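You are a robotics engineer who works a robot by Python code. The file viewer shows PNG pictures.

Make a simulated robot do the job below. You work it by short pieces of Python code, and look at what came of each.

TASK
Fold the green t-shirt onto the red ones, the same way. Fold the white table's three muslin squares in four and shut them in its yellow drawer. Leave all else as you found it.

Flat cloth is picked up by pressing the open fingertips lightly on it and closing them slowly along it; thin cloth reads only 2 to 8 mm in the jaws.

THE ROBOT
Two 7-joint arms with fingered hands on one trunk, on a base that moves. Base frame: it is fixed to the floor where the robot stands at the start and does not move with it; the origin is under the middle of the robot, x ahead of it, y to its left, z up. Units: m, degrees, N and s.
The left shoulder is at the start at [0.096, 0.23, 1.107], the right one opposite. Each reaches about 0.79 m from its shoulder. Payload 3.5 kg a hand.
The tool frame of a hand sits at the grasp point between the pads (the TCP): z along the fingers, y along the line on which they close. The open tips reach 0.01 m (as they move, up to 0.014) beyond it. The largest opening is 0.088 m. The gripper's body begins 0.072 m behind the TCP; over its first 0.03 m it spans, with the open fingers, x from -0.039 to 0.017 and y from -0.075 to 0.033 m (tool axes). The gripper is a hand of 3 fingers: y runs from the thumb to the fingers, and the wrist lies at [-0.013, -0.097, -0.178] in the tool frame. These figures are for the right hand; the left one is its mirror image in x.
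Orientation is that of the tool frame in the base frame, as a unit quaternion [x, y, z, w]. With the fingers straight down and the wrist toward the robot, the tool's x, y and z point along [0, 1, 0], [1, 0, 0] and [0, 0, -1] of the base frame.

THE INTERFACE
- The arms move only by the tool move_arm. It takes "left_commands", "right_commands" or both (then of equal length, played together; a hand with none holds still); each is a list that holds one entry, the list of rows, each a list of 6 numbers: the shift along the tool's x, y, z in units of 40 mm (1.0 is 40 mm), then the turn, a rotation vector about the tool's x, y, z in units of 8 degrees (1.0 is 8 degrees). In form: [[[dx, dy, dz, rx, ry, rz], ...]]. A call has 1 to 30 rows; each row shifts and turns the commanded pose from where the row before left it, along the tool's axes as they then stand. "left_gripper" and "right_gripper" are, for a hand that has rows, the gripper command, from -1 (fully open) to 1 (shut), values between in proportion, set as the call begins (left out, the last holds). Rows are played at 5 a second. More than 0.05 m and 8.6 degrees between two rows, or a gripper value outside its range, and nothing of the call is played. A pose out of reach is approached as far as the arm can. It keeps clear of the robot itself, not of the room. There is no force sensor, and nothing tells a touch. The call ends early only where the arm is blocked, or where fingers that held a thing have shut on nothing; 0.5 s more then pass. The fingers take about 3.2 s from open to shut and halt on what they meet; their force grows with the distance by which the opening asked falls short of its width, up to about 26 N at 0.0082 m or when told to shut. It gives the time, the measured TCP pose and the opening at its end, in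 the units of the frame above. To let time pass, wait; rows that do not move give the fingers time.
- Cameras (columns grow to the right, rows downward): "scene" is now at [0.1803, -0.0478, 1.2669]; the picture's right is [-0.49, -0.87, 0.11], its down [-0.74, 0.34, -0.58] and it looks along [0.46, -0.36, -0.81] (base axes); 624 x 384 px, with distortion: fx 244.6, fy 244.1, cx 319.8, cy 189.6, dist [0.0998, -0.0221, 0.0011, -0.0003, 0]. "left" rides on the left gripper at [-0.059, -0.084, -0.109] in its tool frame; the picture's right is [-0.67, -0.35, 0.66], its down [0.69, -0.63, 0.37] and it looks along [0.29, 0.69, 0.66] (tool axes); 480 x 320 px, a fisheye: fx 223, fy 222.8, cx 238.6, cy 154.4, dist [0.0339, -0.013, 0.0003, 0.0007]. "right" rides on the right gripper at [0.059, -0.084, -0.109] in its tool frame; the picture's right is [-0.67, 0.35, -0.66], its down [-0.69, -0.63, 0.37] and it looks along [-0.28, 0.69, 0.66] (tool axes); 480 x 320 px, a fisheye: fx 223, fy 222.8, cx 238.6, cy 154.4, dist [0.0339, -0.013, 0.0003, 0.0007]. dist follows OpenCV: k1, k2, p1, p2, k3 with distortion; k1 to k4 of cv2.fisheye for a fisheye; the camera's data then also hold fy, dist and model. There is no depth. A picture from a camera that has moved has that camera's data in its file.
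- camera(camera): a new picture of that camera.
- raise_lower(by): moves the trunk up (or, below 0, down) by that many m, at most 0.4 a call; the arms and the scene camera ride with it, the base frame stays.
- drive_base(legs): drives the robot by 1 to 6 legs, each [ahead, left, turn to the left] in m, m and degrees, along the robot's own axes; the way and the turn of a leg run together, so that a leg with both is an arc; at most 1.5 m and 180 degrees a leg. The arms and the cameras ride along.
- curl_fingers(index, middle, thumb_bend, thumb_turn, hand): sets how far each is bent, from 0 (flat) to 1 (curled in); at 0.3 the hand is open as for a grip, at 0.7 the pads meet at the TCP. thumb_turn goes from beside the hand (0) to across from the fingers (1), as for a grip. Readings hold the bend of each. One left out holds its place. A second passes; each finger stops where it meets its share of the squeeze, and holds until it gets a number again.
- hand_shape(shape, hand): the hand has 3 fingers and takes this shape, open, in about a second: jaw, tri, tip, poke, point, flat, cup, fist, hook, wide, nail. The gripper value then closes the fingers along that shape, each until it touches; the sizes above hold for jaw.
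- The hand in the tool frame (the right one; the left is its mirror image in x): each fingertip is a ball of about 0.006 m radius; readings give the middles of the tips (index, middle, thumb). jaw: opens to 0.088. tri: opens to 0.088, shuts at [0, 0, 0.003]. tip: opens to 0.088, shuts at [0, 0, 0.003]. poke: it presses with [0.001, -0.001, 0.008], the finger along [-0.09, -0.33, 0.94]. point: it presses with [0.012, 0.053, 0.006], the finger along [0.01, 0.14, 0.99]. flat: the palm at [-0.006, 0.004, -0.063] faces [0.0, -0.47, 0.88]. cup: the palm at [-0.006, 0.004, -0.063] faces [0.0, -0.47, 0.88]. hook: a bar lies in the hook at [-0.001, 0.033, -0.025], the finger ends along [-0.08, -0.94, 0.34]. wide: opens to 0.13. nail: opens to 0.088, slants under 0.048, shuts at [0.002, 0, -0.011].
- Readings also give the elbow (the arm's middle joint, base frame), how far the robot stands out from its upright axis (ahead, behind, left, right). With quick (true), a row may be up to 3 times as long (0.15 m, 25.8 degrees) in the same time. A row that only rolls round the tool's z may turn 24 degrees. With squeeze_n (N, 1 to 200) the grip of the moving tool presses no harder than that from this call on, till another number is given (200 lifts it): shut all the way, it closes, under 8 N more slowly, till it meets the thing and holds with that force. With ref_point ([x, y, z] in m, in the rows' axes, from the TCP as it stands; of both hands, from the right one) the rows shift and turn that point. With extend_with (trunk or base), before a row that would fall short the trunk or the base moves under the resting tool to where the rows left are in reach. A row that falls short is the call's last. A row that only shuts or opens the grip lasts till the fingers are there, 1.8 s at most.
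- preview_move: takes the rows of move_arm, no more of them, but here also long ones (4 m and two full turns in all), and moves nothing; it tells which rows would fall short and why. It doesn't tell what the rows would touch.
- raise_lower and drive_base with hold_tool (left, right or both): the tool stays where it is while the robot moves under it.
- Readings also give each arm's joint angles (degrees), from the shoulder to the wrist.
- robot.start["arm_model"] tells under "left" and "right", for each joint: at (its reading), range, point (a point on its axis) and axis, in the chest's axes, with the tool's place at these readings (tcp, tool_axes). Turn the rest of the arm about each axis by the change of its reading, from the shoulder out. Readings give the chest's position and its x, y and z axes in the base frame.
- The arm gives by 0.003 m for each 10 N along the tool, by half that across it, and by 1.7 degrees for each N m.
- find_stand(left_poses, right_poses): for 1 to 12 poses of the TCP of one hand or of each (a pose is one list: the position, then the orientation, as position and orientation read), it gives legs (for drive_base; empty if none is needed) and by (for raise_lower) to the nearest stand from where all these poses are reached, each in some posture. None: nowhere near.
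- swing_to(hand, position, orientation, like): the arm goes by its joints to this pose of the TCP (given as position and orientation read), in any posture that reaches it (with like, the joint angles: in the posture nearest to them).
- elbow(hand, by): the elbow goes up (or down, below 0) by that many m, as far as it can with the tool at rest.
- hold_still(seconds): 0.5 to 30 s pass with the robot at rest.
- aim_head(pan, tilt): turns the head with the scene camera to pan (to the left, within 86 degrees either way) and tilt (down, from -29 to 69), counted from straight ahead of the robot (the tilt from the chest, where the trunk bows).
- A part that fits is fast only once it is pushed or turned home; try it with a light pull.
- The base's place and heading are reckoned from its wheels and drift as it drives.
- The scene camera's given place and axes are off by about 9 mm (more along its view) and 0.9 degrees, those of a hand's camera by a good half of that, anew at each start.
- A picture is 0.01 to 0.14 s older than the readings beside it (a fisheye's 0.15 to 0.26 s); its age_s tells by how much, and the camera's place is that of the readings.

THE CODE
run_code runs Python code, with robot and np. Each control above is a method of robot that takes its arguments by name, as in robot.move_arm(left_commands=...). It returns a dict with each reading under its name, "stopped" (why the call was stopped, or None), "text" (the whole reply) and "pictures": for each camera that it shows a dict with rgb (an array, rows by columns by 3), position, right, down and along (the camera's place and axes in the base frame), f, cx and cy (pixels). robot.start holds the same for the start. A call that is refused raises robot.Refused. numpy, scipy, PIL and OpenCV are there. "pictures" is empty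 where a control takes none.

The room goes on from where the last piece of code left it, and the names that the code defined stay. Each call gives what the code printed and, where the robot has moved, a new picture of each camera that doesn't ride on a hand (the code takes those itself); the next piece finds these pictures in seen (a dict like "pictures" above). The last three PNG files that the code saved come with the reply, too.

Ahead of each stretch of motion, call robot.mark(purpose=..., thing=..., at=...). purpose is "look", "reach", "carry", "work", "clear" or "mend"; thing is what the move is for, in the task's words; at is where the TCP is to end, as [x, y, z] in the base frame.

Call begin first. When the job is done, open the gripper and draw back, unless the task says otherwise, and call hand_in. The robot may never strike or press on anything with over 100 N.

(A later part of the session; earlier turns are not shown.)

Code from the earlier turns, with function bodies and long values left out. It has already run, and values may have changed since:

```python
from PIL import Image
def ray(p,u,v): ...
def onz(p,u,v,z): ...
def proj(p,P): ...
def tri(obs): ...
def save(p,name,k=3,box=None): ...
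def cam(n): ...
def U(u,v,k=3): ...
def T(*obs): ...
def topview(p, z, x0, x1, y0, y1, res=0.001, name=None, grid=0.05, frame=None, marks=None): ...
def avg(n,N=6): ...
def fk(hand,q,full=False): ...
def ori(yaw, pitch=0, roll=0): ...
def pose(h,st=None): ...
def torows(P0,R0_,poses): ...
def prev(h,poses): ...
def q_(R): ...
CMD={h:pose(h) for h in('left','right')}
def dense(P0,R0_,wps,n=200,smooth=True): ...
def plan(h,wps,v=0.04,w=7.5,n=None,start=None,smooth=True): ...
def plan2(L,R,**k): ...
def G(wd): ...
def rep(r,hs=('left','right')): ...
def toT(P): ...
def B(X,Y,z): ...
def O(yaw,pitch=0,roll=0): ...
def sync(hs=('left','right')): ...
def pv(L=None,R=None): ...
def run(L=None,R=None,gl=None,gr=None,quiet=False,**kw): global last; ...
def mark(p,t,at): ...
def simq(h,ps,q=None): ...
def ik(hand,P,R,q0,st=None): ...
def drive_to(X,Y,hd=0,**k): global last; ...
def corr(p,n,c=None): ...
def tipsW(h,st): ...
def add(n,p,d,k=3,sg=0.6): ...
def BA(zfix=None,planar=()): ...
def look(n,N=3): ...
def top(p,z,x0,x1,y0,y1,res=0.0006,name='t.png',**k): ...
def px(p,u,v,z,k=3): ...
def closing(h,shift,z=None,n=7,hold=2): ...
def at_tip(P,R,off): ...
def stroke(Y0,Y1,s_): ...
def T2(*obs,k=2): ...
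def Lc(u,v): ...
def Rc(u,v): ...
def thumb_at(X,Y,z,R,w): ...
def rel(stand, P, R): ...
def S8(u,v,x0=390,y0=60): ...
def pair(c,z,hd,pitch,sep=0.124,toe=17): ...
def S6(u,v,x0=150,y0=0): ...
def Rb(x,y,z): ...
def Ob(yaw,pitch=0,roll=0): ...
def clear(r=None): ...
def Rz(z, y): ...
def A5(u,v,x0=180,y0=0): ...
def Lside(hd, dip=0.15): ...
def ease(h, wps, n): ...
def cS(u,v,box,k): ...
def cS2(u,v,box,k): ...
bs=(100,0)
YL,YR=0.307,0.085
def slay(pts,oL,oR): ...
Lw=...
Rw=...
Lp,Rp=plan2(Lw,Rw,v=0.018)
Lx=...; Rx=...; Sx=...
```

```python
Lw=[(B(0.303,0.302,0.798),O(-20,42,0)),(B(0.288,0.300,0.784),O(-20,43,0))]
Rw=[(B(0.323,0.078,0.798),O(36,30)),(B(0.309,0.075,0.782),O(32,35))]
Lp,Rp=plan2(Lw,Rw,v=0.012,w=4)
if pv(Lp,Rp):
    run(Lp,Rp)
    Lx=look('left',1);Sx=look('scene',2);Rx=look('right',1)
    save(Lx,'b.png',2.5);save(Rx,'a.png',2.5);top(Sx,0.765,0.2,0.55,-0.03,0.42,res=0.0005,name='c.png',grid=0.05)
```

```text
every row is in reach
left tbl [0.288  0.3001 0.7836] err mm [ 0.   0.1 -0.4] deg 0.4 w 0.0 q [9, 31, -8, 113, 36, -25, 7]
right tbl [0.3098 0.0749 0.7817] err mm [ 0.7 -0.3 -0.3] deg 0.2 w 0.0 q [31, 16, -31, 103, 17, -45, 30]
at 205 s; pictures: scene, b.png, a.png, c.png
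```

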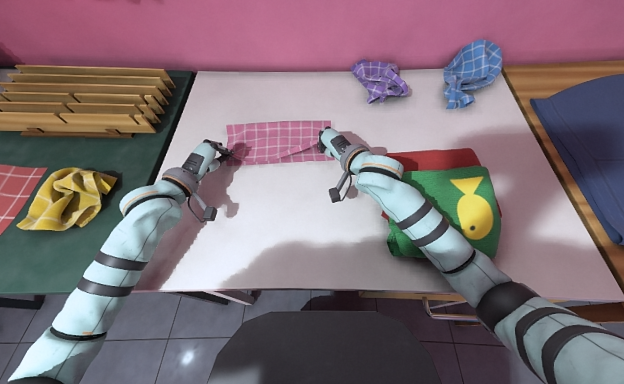

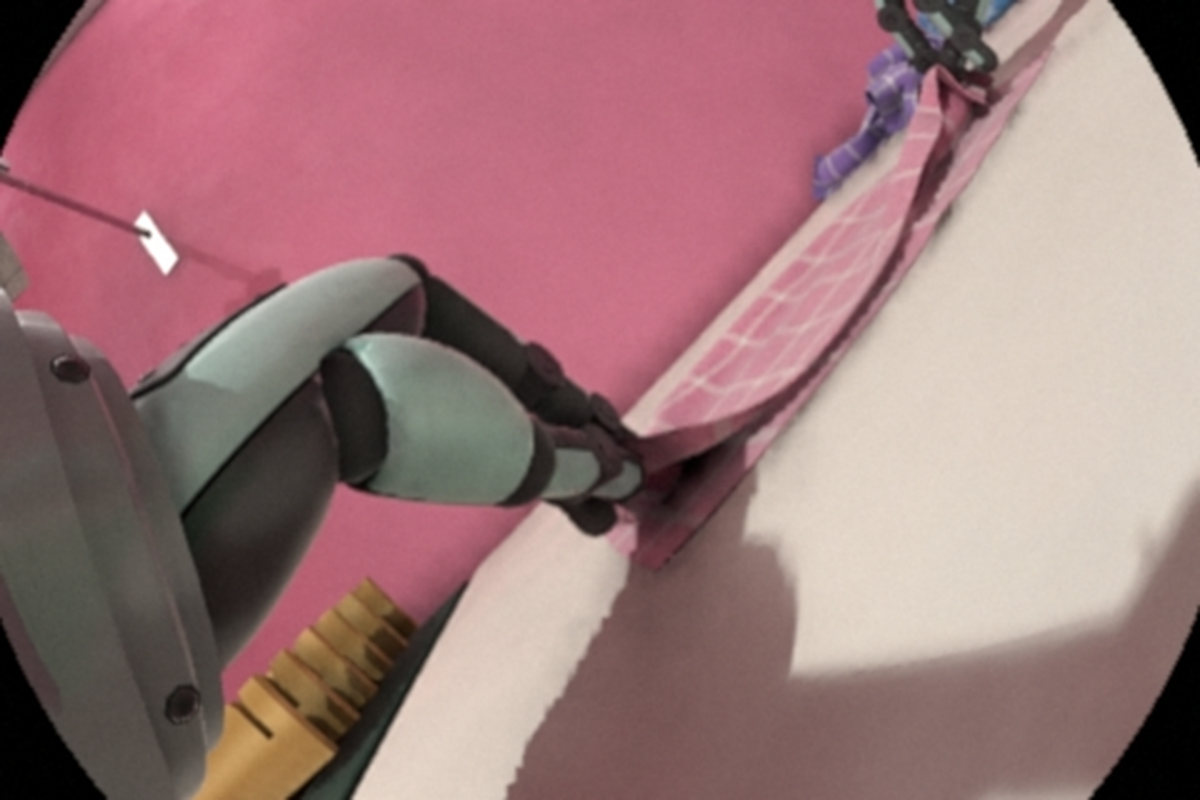

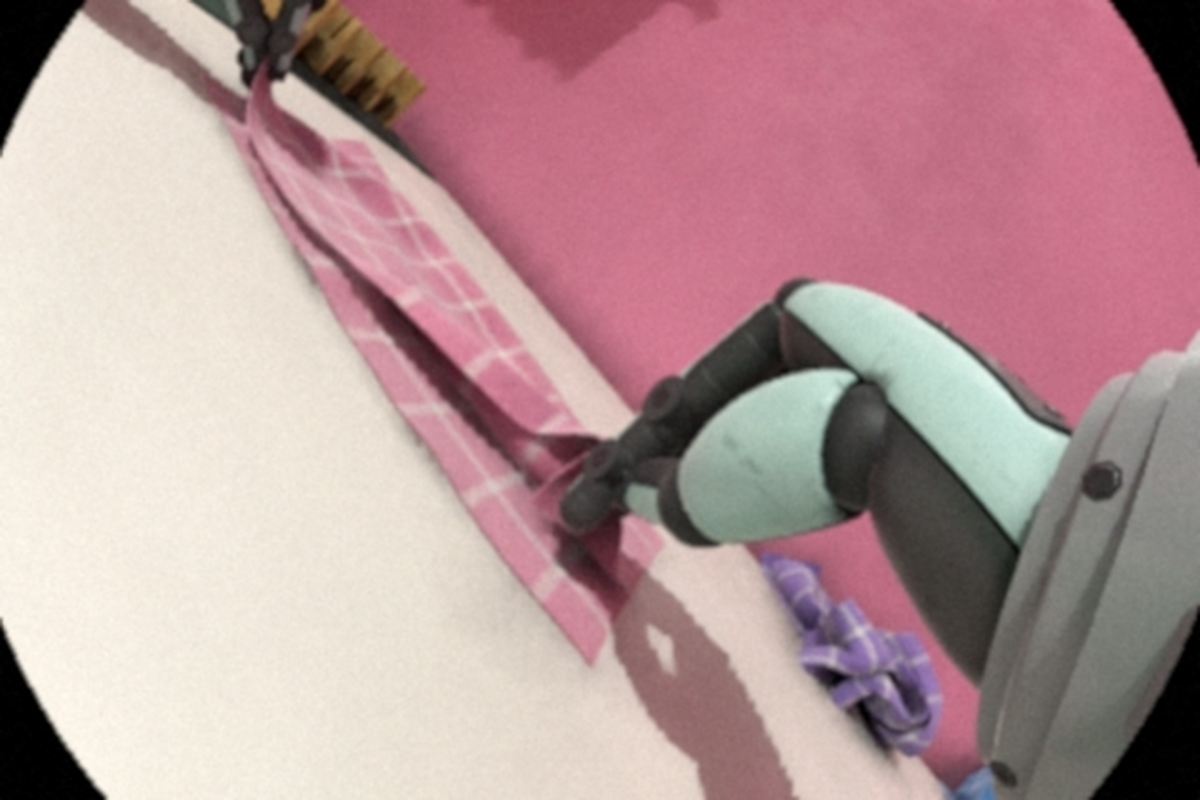

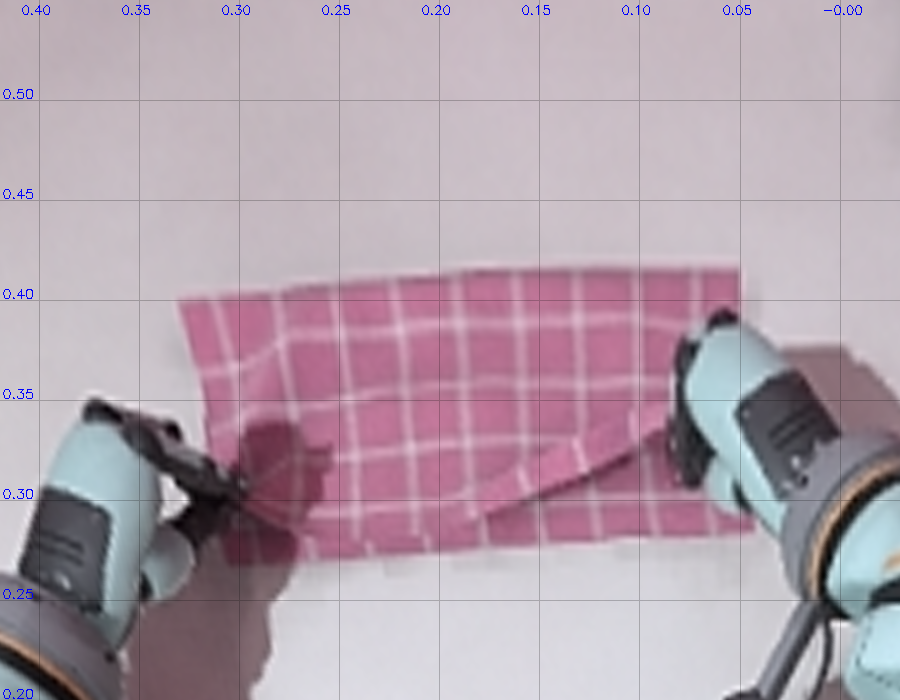

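```python
clear()
save(Sx,'a.png',5,(350,120,560,300))
mark('mend','green t-shirt',CMD['right'][0])
r=robot.elbow(hand='right',by=0.16); last=r; print(r['stopped']); rep(r); clear()
Sx=look('scene',3);save(Sx,'b.png',5,(350,120,560,300))
```

```text
left elbow [-0.163  0.462  0.815] wrist [0.11  0.378 0.85 ]
right elbow [-0.046 -0.218  0.808] wrist [ 0.161 -0.031  0.874]
None
left tbl [0.2894 0.2996 0.7837] err mm [ 1.2 -0.8 -0.3] deg 0.3 w 0.0 q [8, 31, -7, 113, 36, -25, 7]
right tbl [0.3104 0.0731 0.7816] err mm [ 0.8 -2.2 -0.4] deg 0.1 w 0.0 q [68, 43, -81, 105, -4, -54, 109]
left elbow [-0.161  0.461  0.815] wrist [0.111 0.377 0.85 ]
right elbow [ 0.089 -0.295  0.964] wrist [ 0.162 -0.032  0.874]
at 207 s; pictures: scene, a.png, b.png
```

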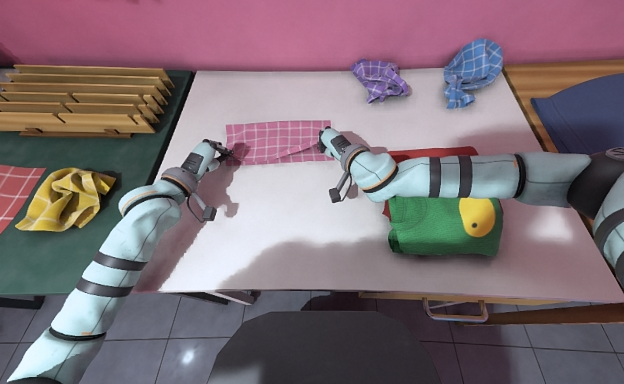

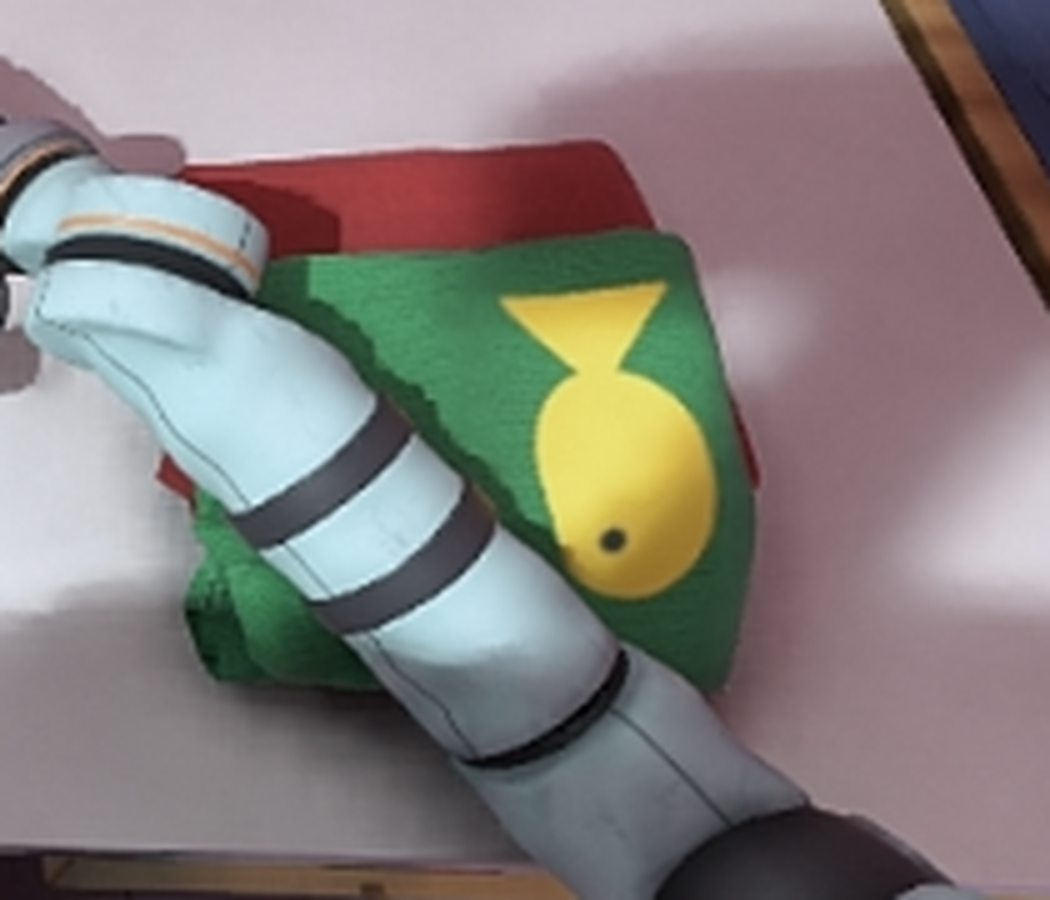

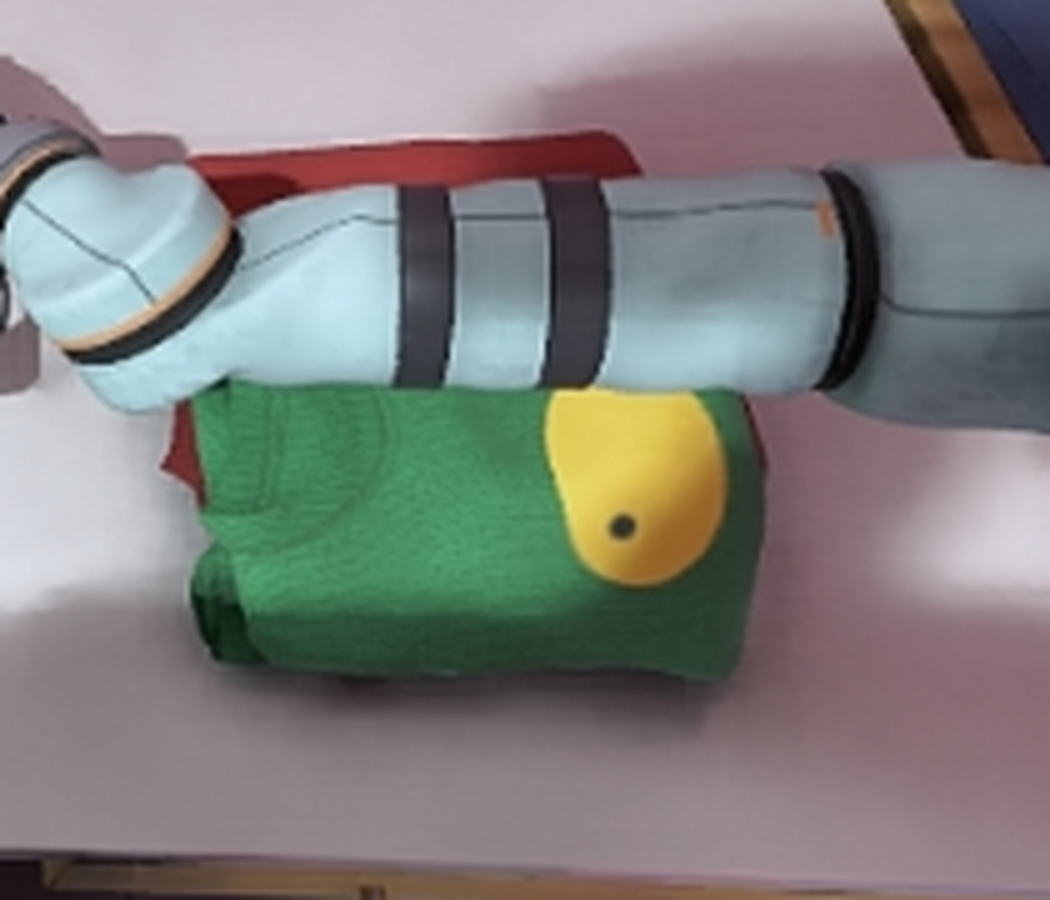

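```python
mark('clear','pink muslin square',B(0.25,0.31,0.86))
Lp=plan('left',[(B(0.283,0.301,0.787),O(-20,40))],n=5);Rp=plan('right',[(B(0.303,0.070,0.786),O(32,28))],n=5)
run(Lp+[Lp[-1]]*1,Rp+[Rp[-1]]*1,gl=G(0.022),gr=G(0.028),quiet=True)
Lw=[(B(0.26,0.308,0.795),O(-22,35)),(B(0.245,0.32,0.88),O(-35,10))]
Rw=[(B(0.283,0.058,0.795),O(32,20)),(B(0.275,0.03,0.875),O(40,0))]
Lp,Rp=plan2(Lw,Rw,v=0.02,w=5)
if pv(Lp,Rp):
    run(Lp,Rp);clear()
    Lx=look('left',2);Sx=look('scene',3);Rx=look('right',2)
    save(Rx,'a.png',2.5);save(Sx,'b.png',5,(350,120,560,300));top(Sx,0.765,0.2,0.55,-0.03,0.42,res=0.0005,name='c.png',grid=0.05)
```

```text
every row is in reach
left tbl [0.245  0.3202 0.8794] err mm [ 0.1  0.2 -0.6] deg 0.3 w 0.0229 q [28, 66, -10, 123, 86, -72, 29]
right tbl [0.2758 0.0296 0.8753] err mm [ 0.7 -0.5  0.3] deg 0.2 w 0.0285 q [108, 55, -98, 111, 76, -47, 68]
left elbow [-0.072  0.573  0.963] wrist [0.147 0.404 1.04 ]
right elbow [ 0.114 -0.291  1.163] wrist [ 0.208 -0.041  1.056]
at 211 s; pictures: scene, a.png, b.png, c.png
```

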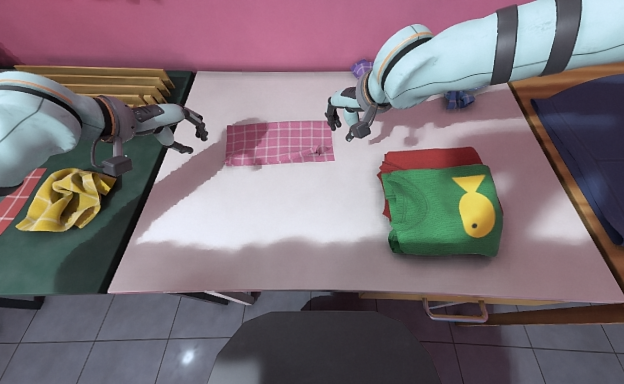

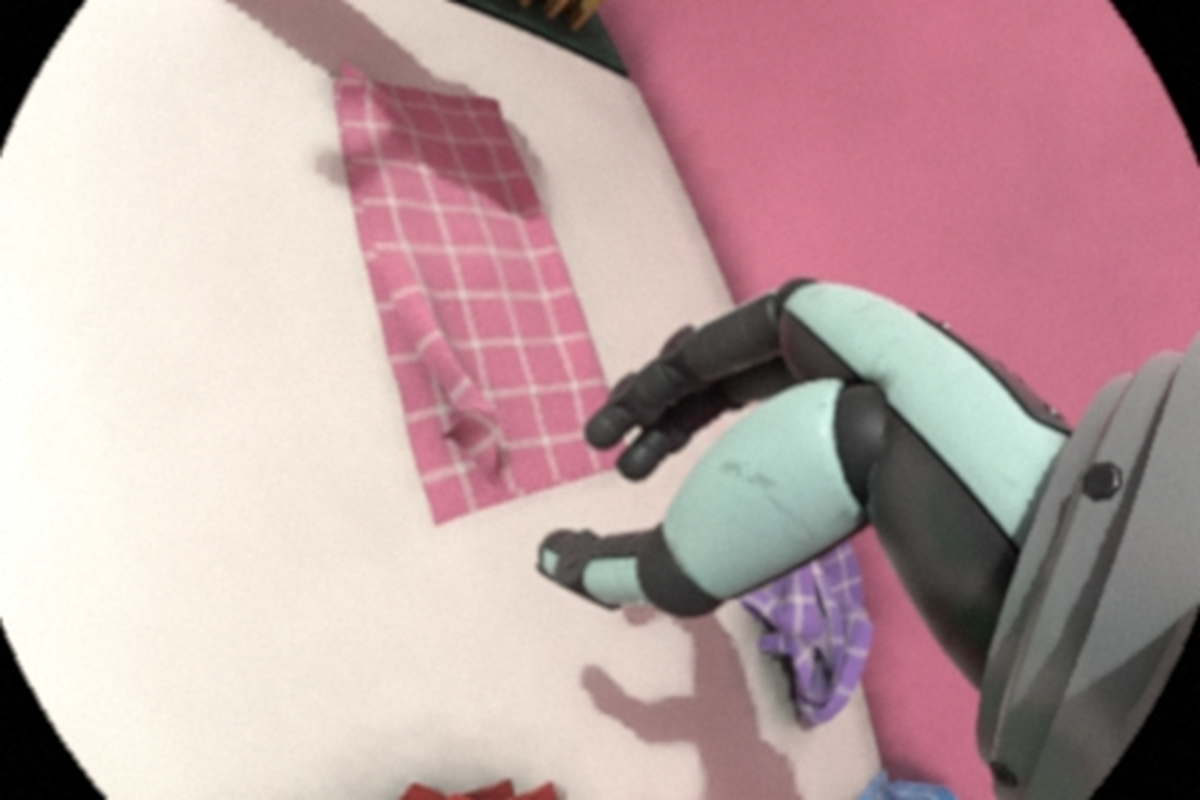

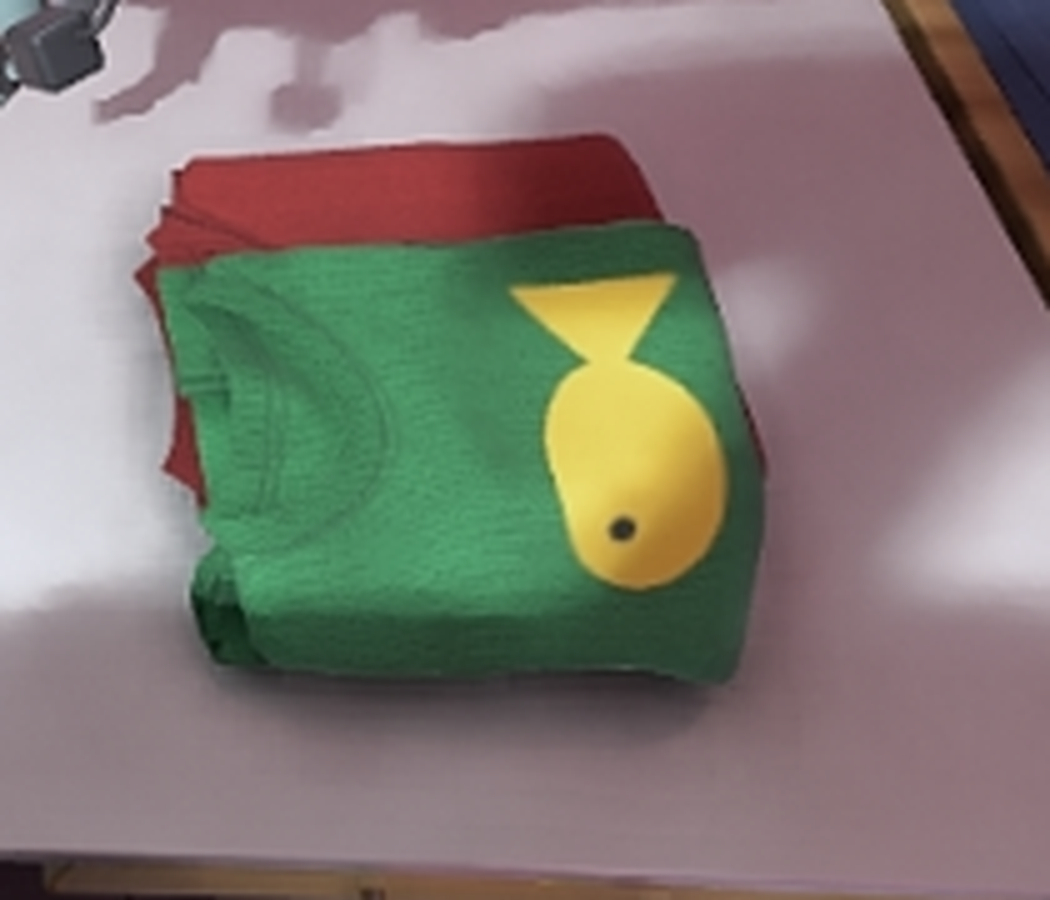

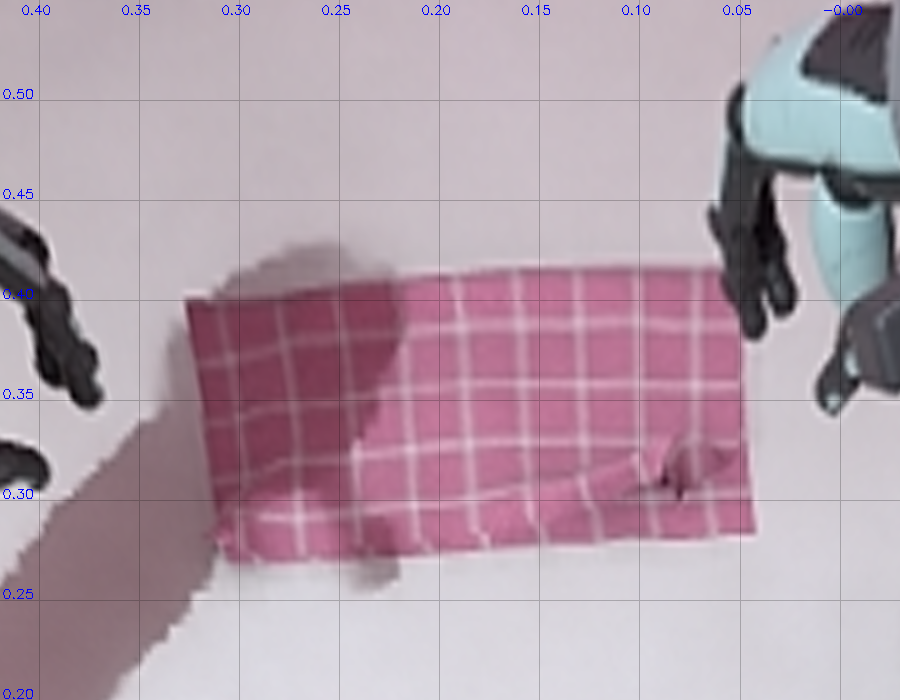

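```python
Rx=look('right',6);Lx=look('left',4);Sx=look('scene',6)
save(Rx,'a.png',12,(145,120,235,220));save(Sx,'b.png',18,(290,130,345,175));save(Lx,'c.png',3)
```

```text
at 211 s; pictures: a.png, b.png, c.png
```

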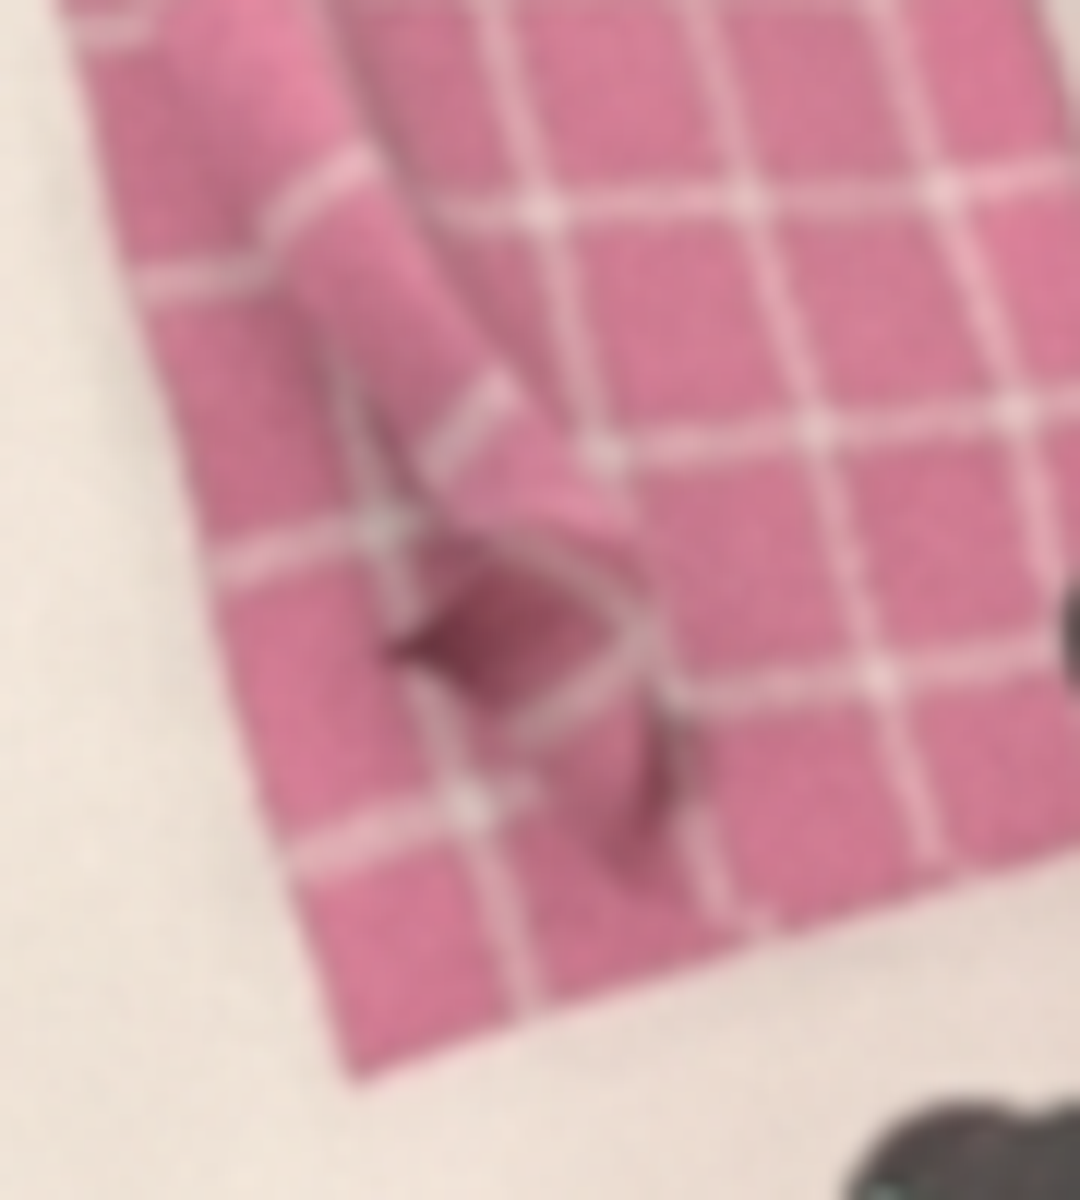

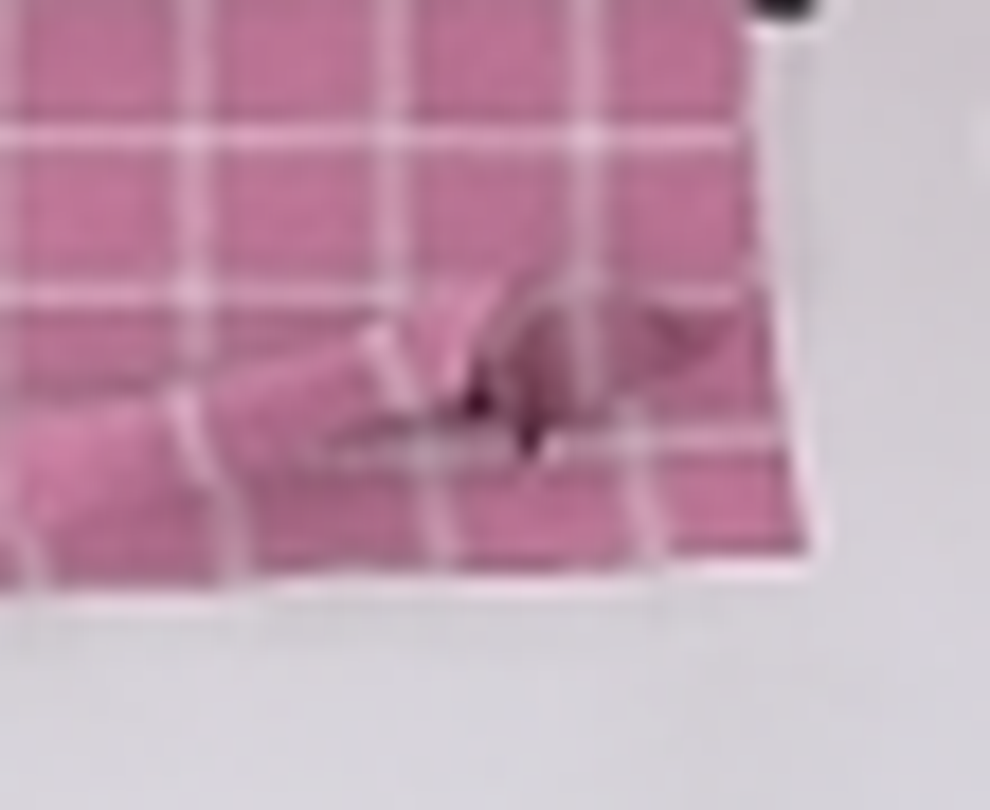

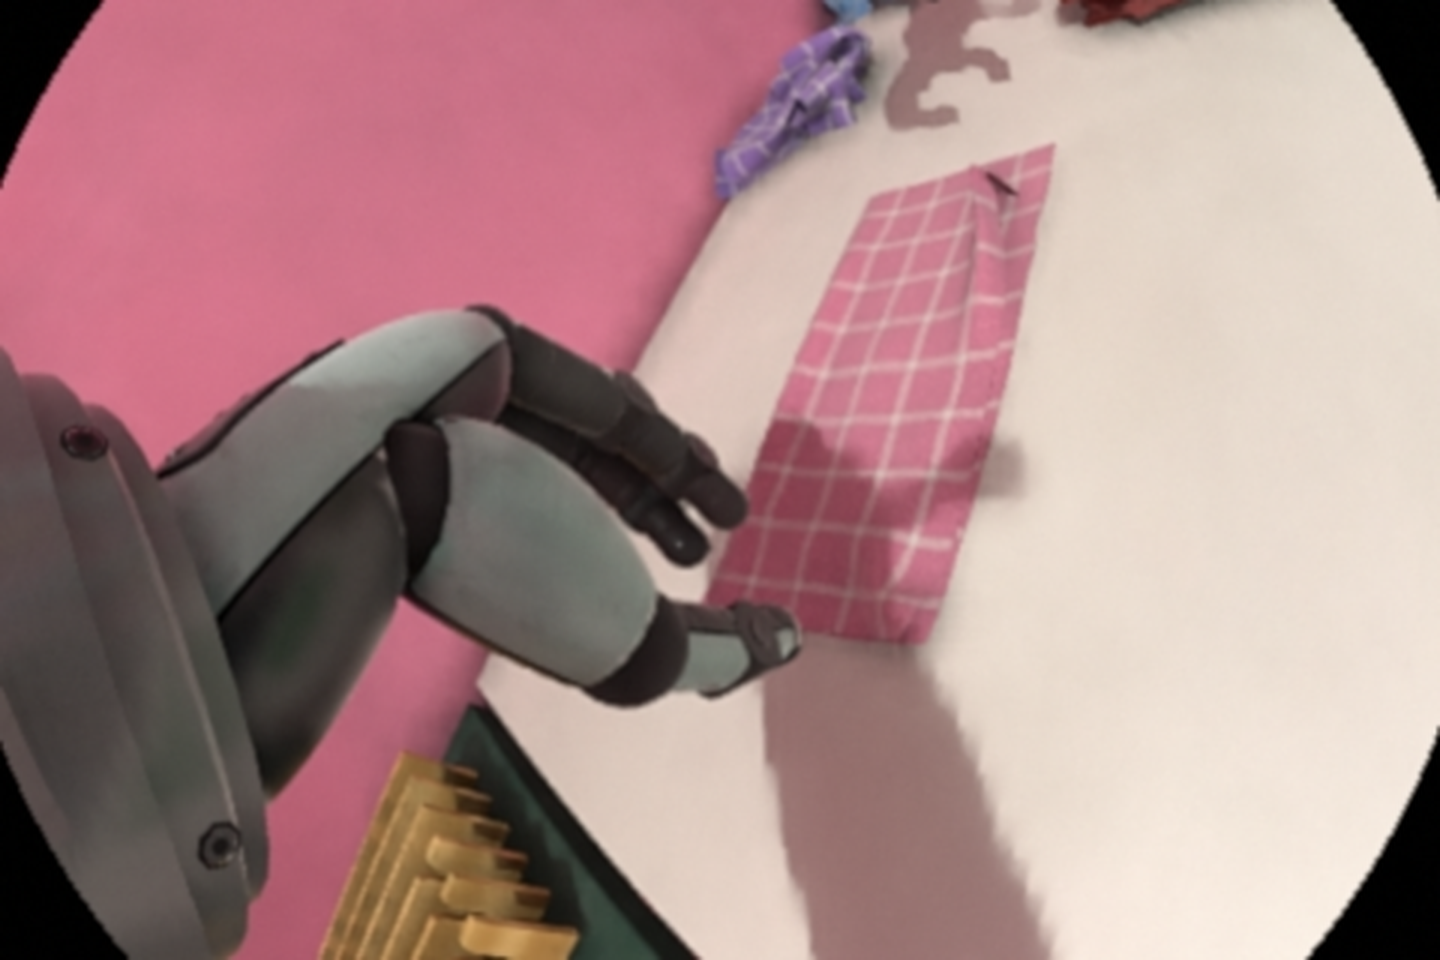

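```python
import inspect
S=look('scene');L=look('left');R=look('right')
save(S,'s.png',2.5);
top(S,0.765,-0.05,0.65,-0.48,0.48,res=0.0008,name='t.png')
im=Image.new('RGB',(1920,640));im.paste(Image.fromarray(L['rgb']).resize((960,640),Image.LANCZOS),(0,0));im.paste(Image.fromarray(R['rgb']).resize((960,640),Image.LANCZOS),(960,0));im.save('lr.png')
clear(); print(last['text'])
```

```text
left elbow [-0.072  0.573  0.963] wrist [0.147 0.404 1.04 ]
right elbow [ 0.114 -0.291  1.163] wrist [ 0.208 -0.041  1.056]
clock: 210.7
left_position: [0.9935, -0.0162, 0.8794]
left_orientation: [0.934, 0.346, 0.029, 0.079]
left_width: 0.0229
left_shape: jaw
left_bend: [0.61, 0.6, 0.59, 1.0]
left_fingertips: [[-0.0051, 0.0168, 0.0028], [0.0094, 0.0165, 0.0034], [-0.0004, -0.0184, 0.0016]]
left_joint angles: [28.4, 65.8, -9.7, 122.9, 85.9, -71.8, 29.1]
left_elbow: [0.747, 0.306, 0.964]
right_position: [0.9516, -0.3054, 0.8753]
right_orientation: [0.531, 0.847, -0.001, 0.0]
right_width: 0.0285
right_shape: jaw
right_bend: [0.57, 0.58, 0.56, 1.0]
right_fingertips: [[0.0053, 0.0199, 0.0038], [-0.0086, 0.0198, 0.0026], [0.0001, -0.0209, 0.0021]]
right_joint angles: [107.8, 54.7, -98.5, 110.7, 76.5, -47.4, 68.0]
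right_elbow: [0.714, -0.578, 1.162]
left joints allow a turn about the tool's z of: [260.0, -80.0]
right joints allow a turn about the tool's z of: [110.0, -10.0]
trunk travel left (down, up): [-0.167, 0.287]
robot x, y, heading: [0.4491, -0.1363, -13.9]
stands out: [0.58, 0.26, 0.58, 0.43]
chest position: [0.4872, -0.1454, 1.0867]
chest axes: [[0.9469, -0.2355, -0.219], [0.2413, 0.9705, -0.0007], [0.2127, -0.0522, 0.9757]]
head pan, tilt: [0.1, 48.0]
at 211 s; pictures: s.png, t.png, lr.png
```

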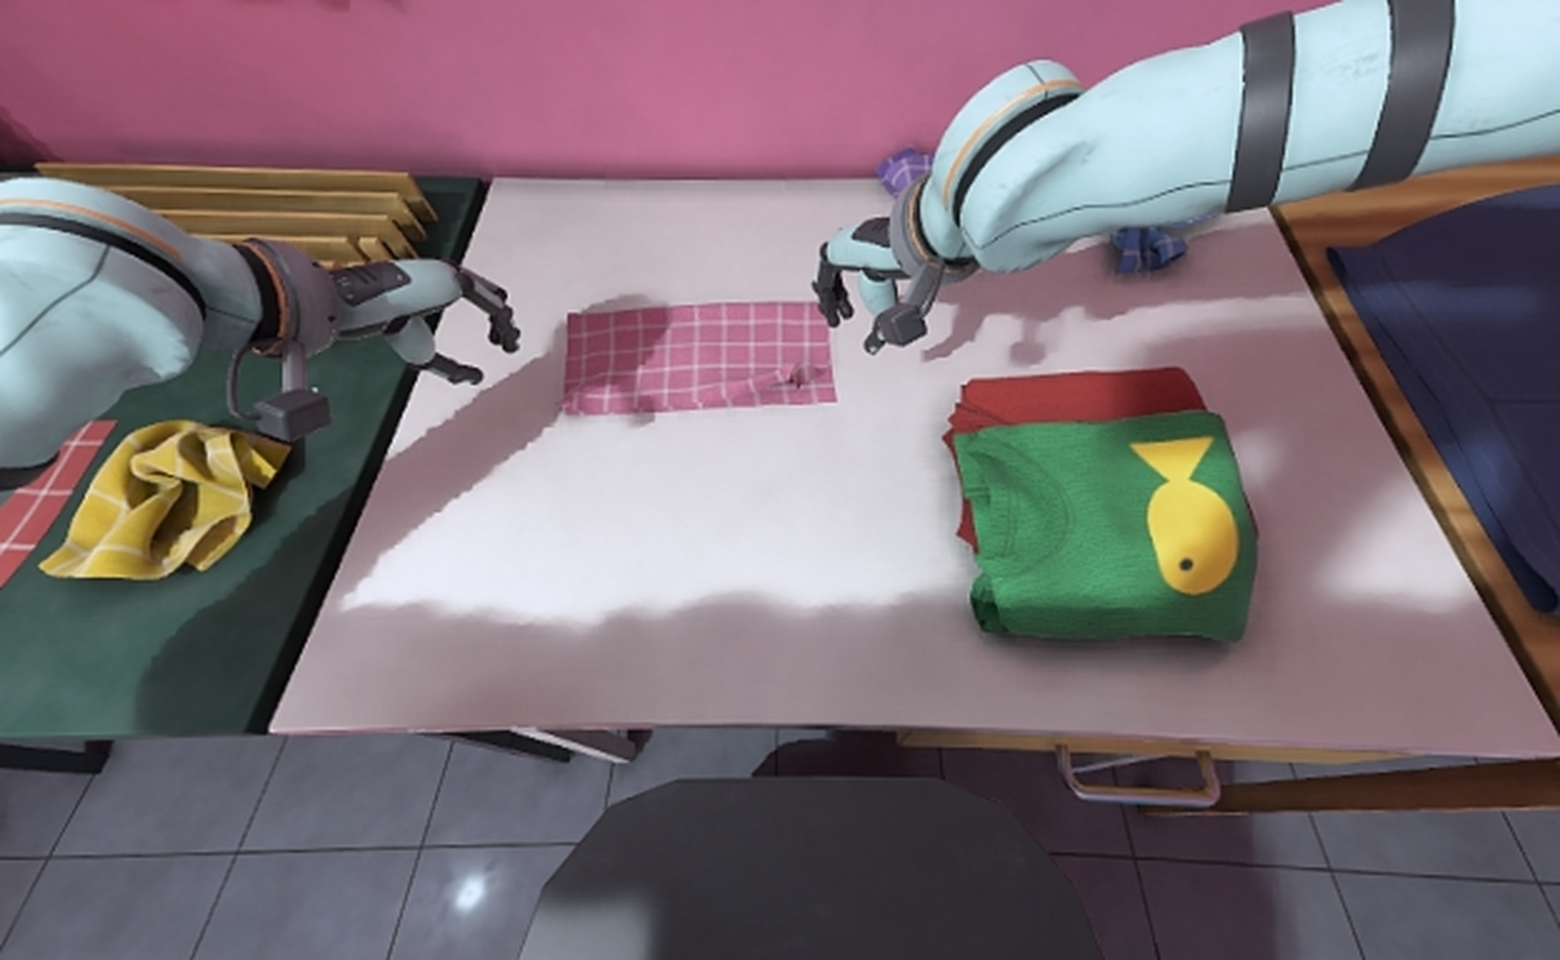

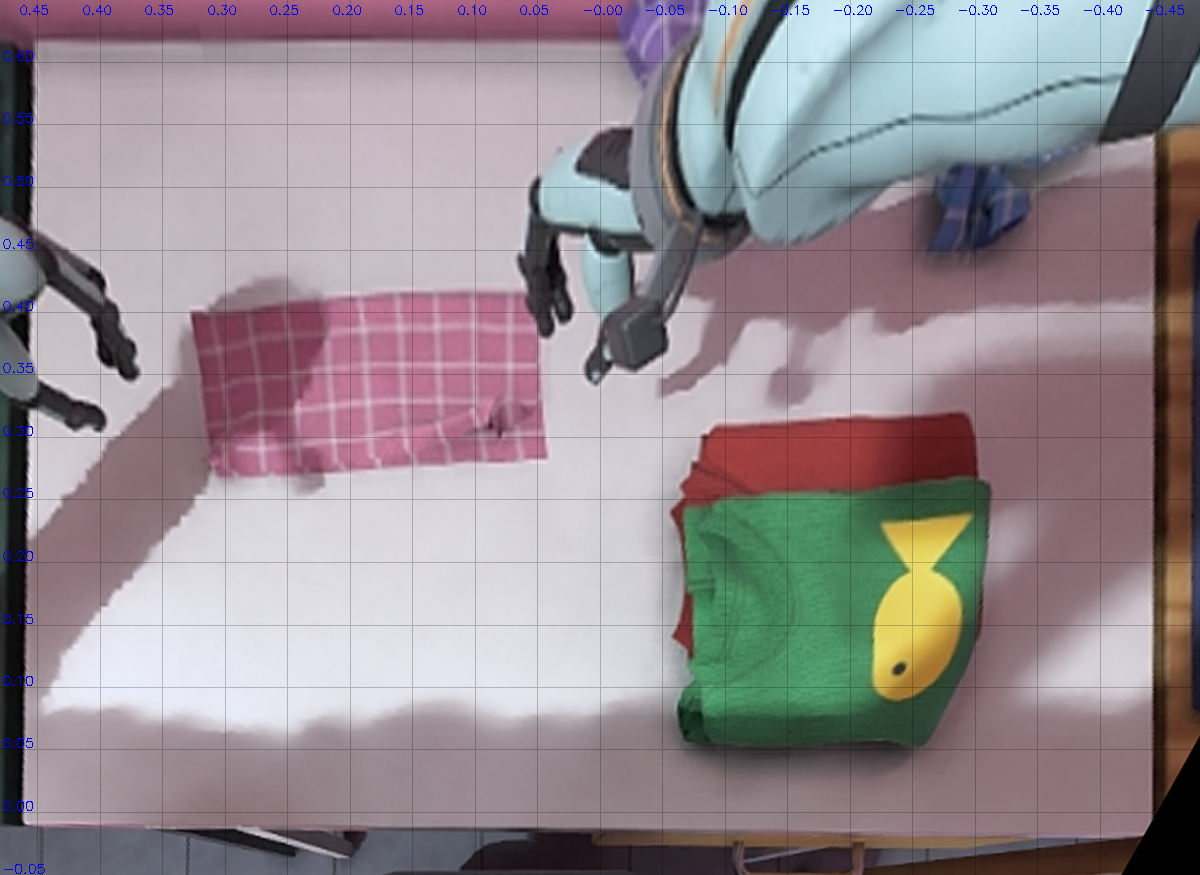

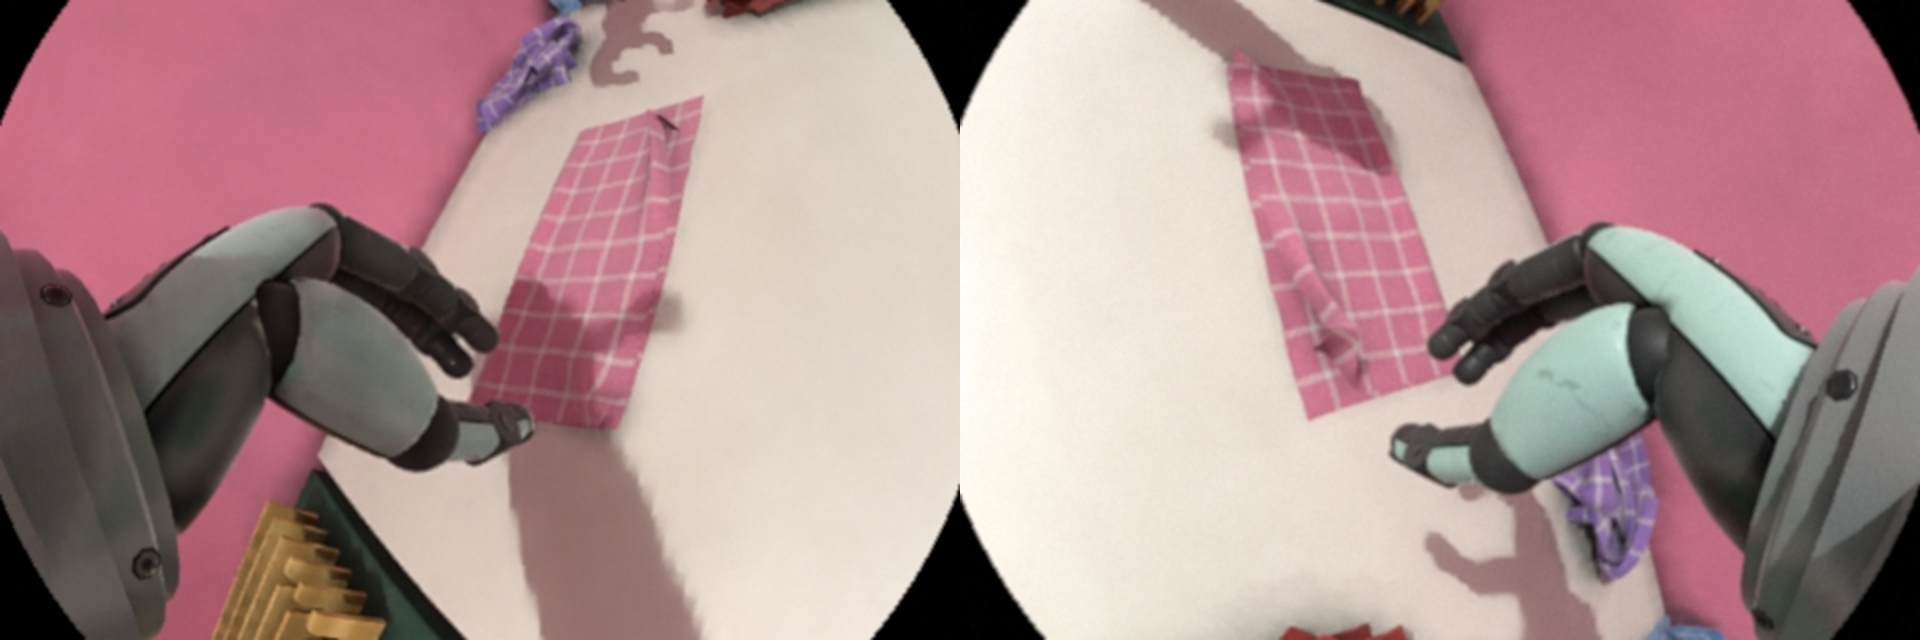

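```python
S=look('scene',6);L=look('left',6);R=look('right',6)
save(R,'r.png',9,box=(130,110,250,220))
save(L,'l.png',10,box=(280,35,370,125))
save(S,'s.png',12,box=(270,115,350,175))
```

```text
at 211 s; pictures: r.png, l.png, s.png
```

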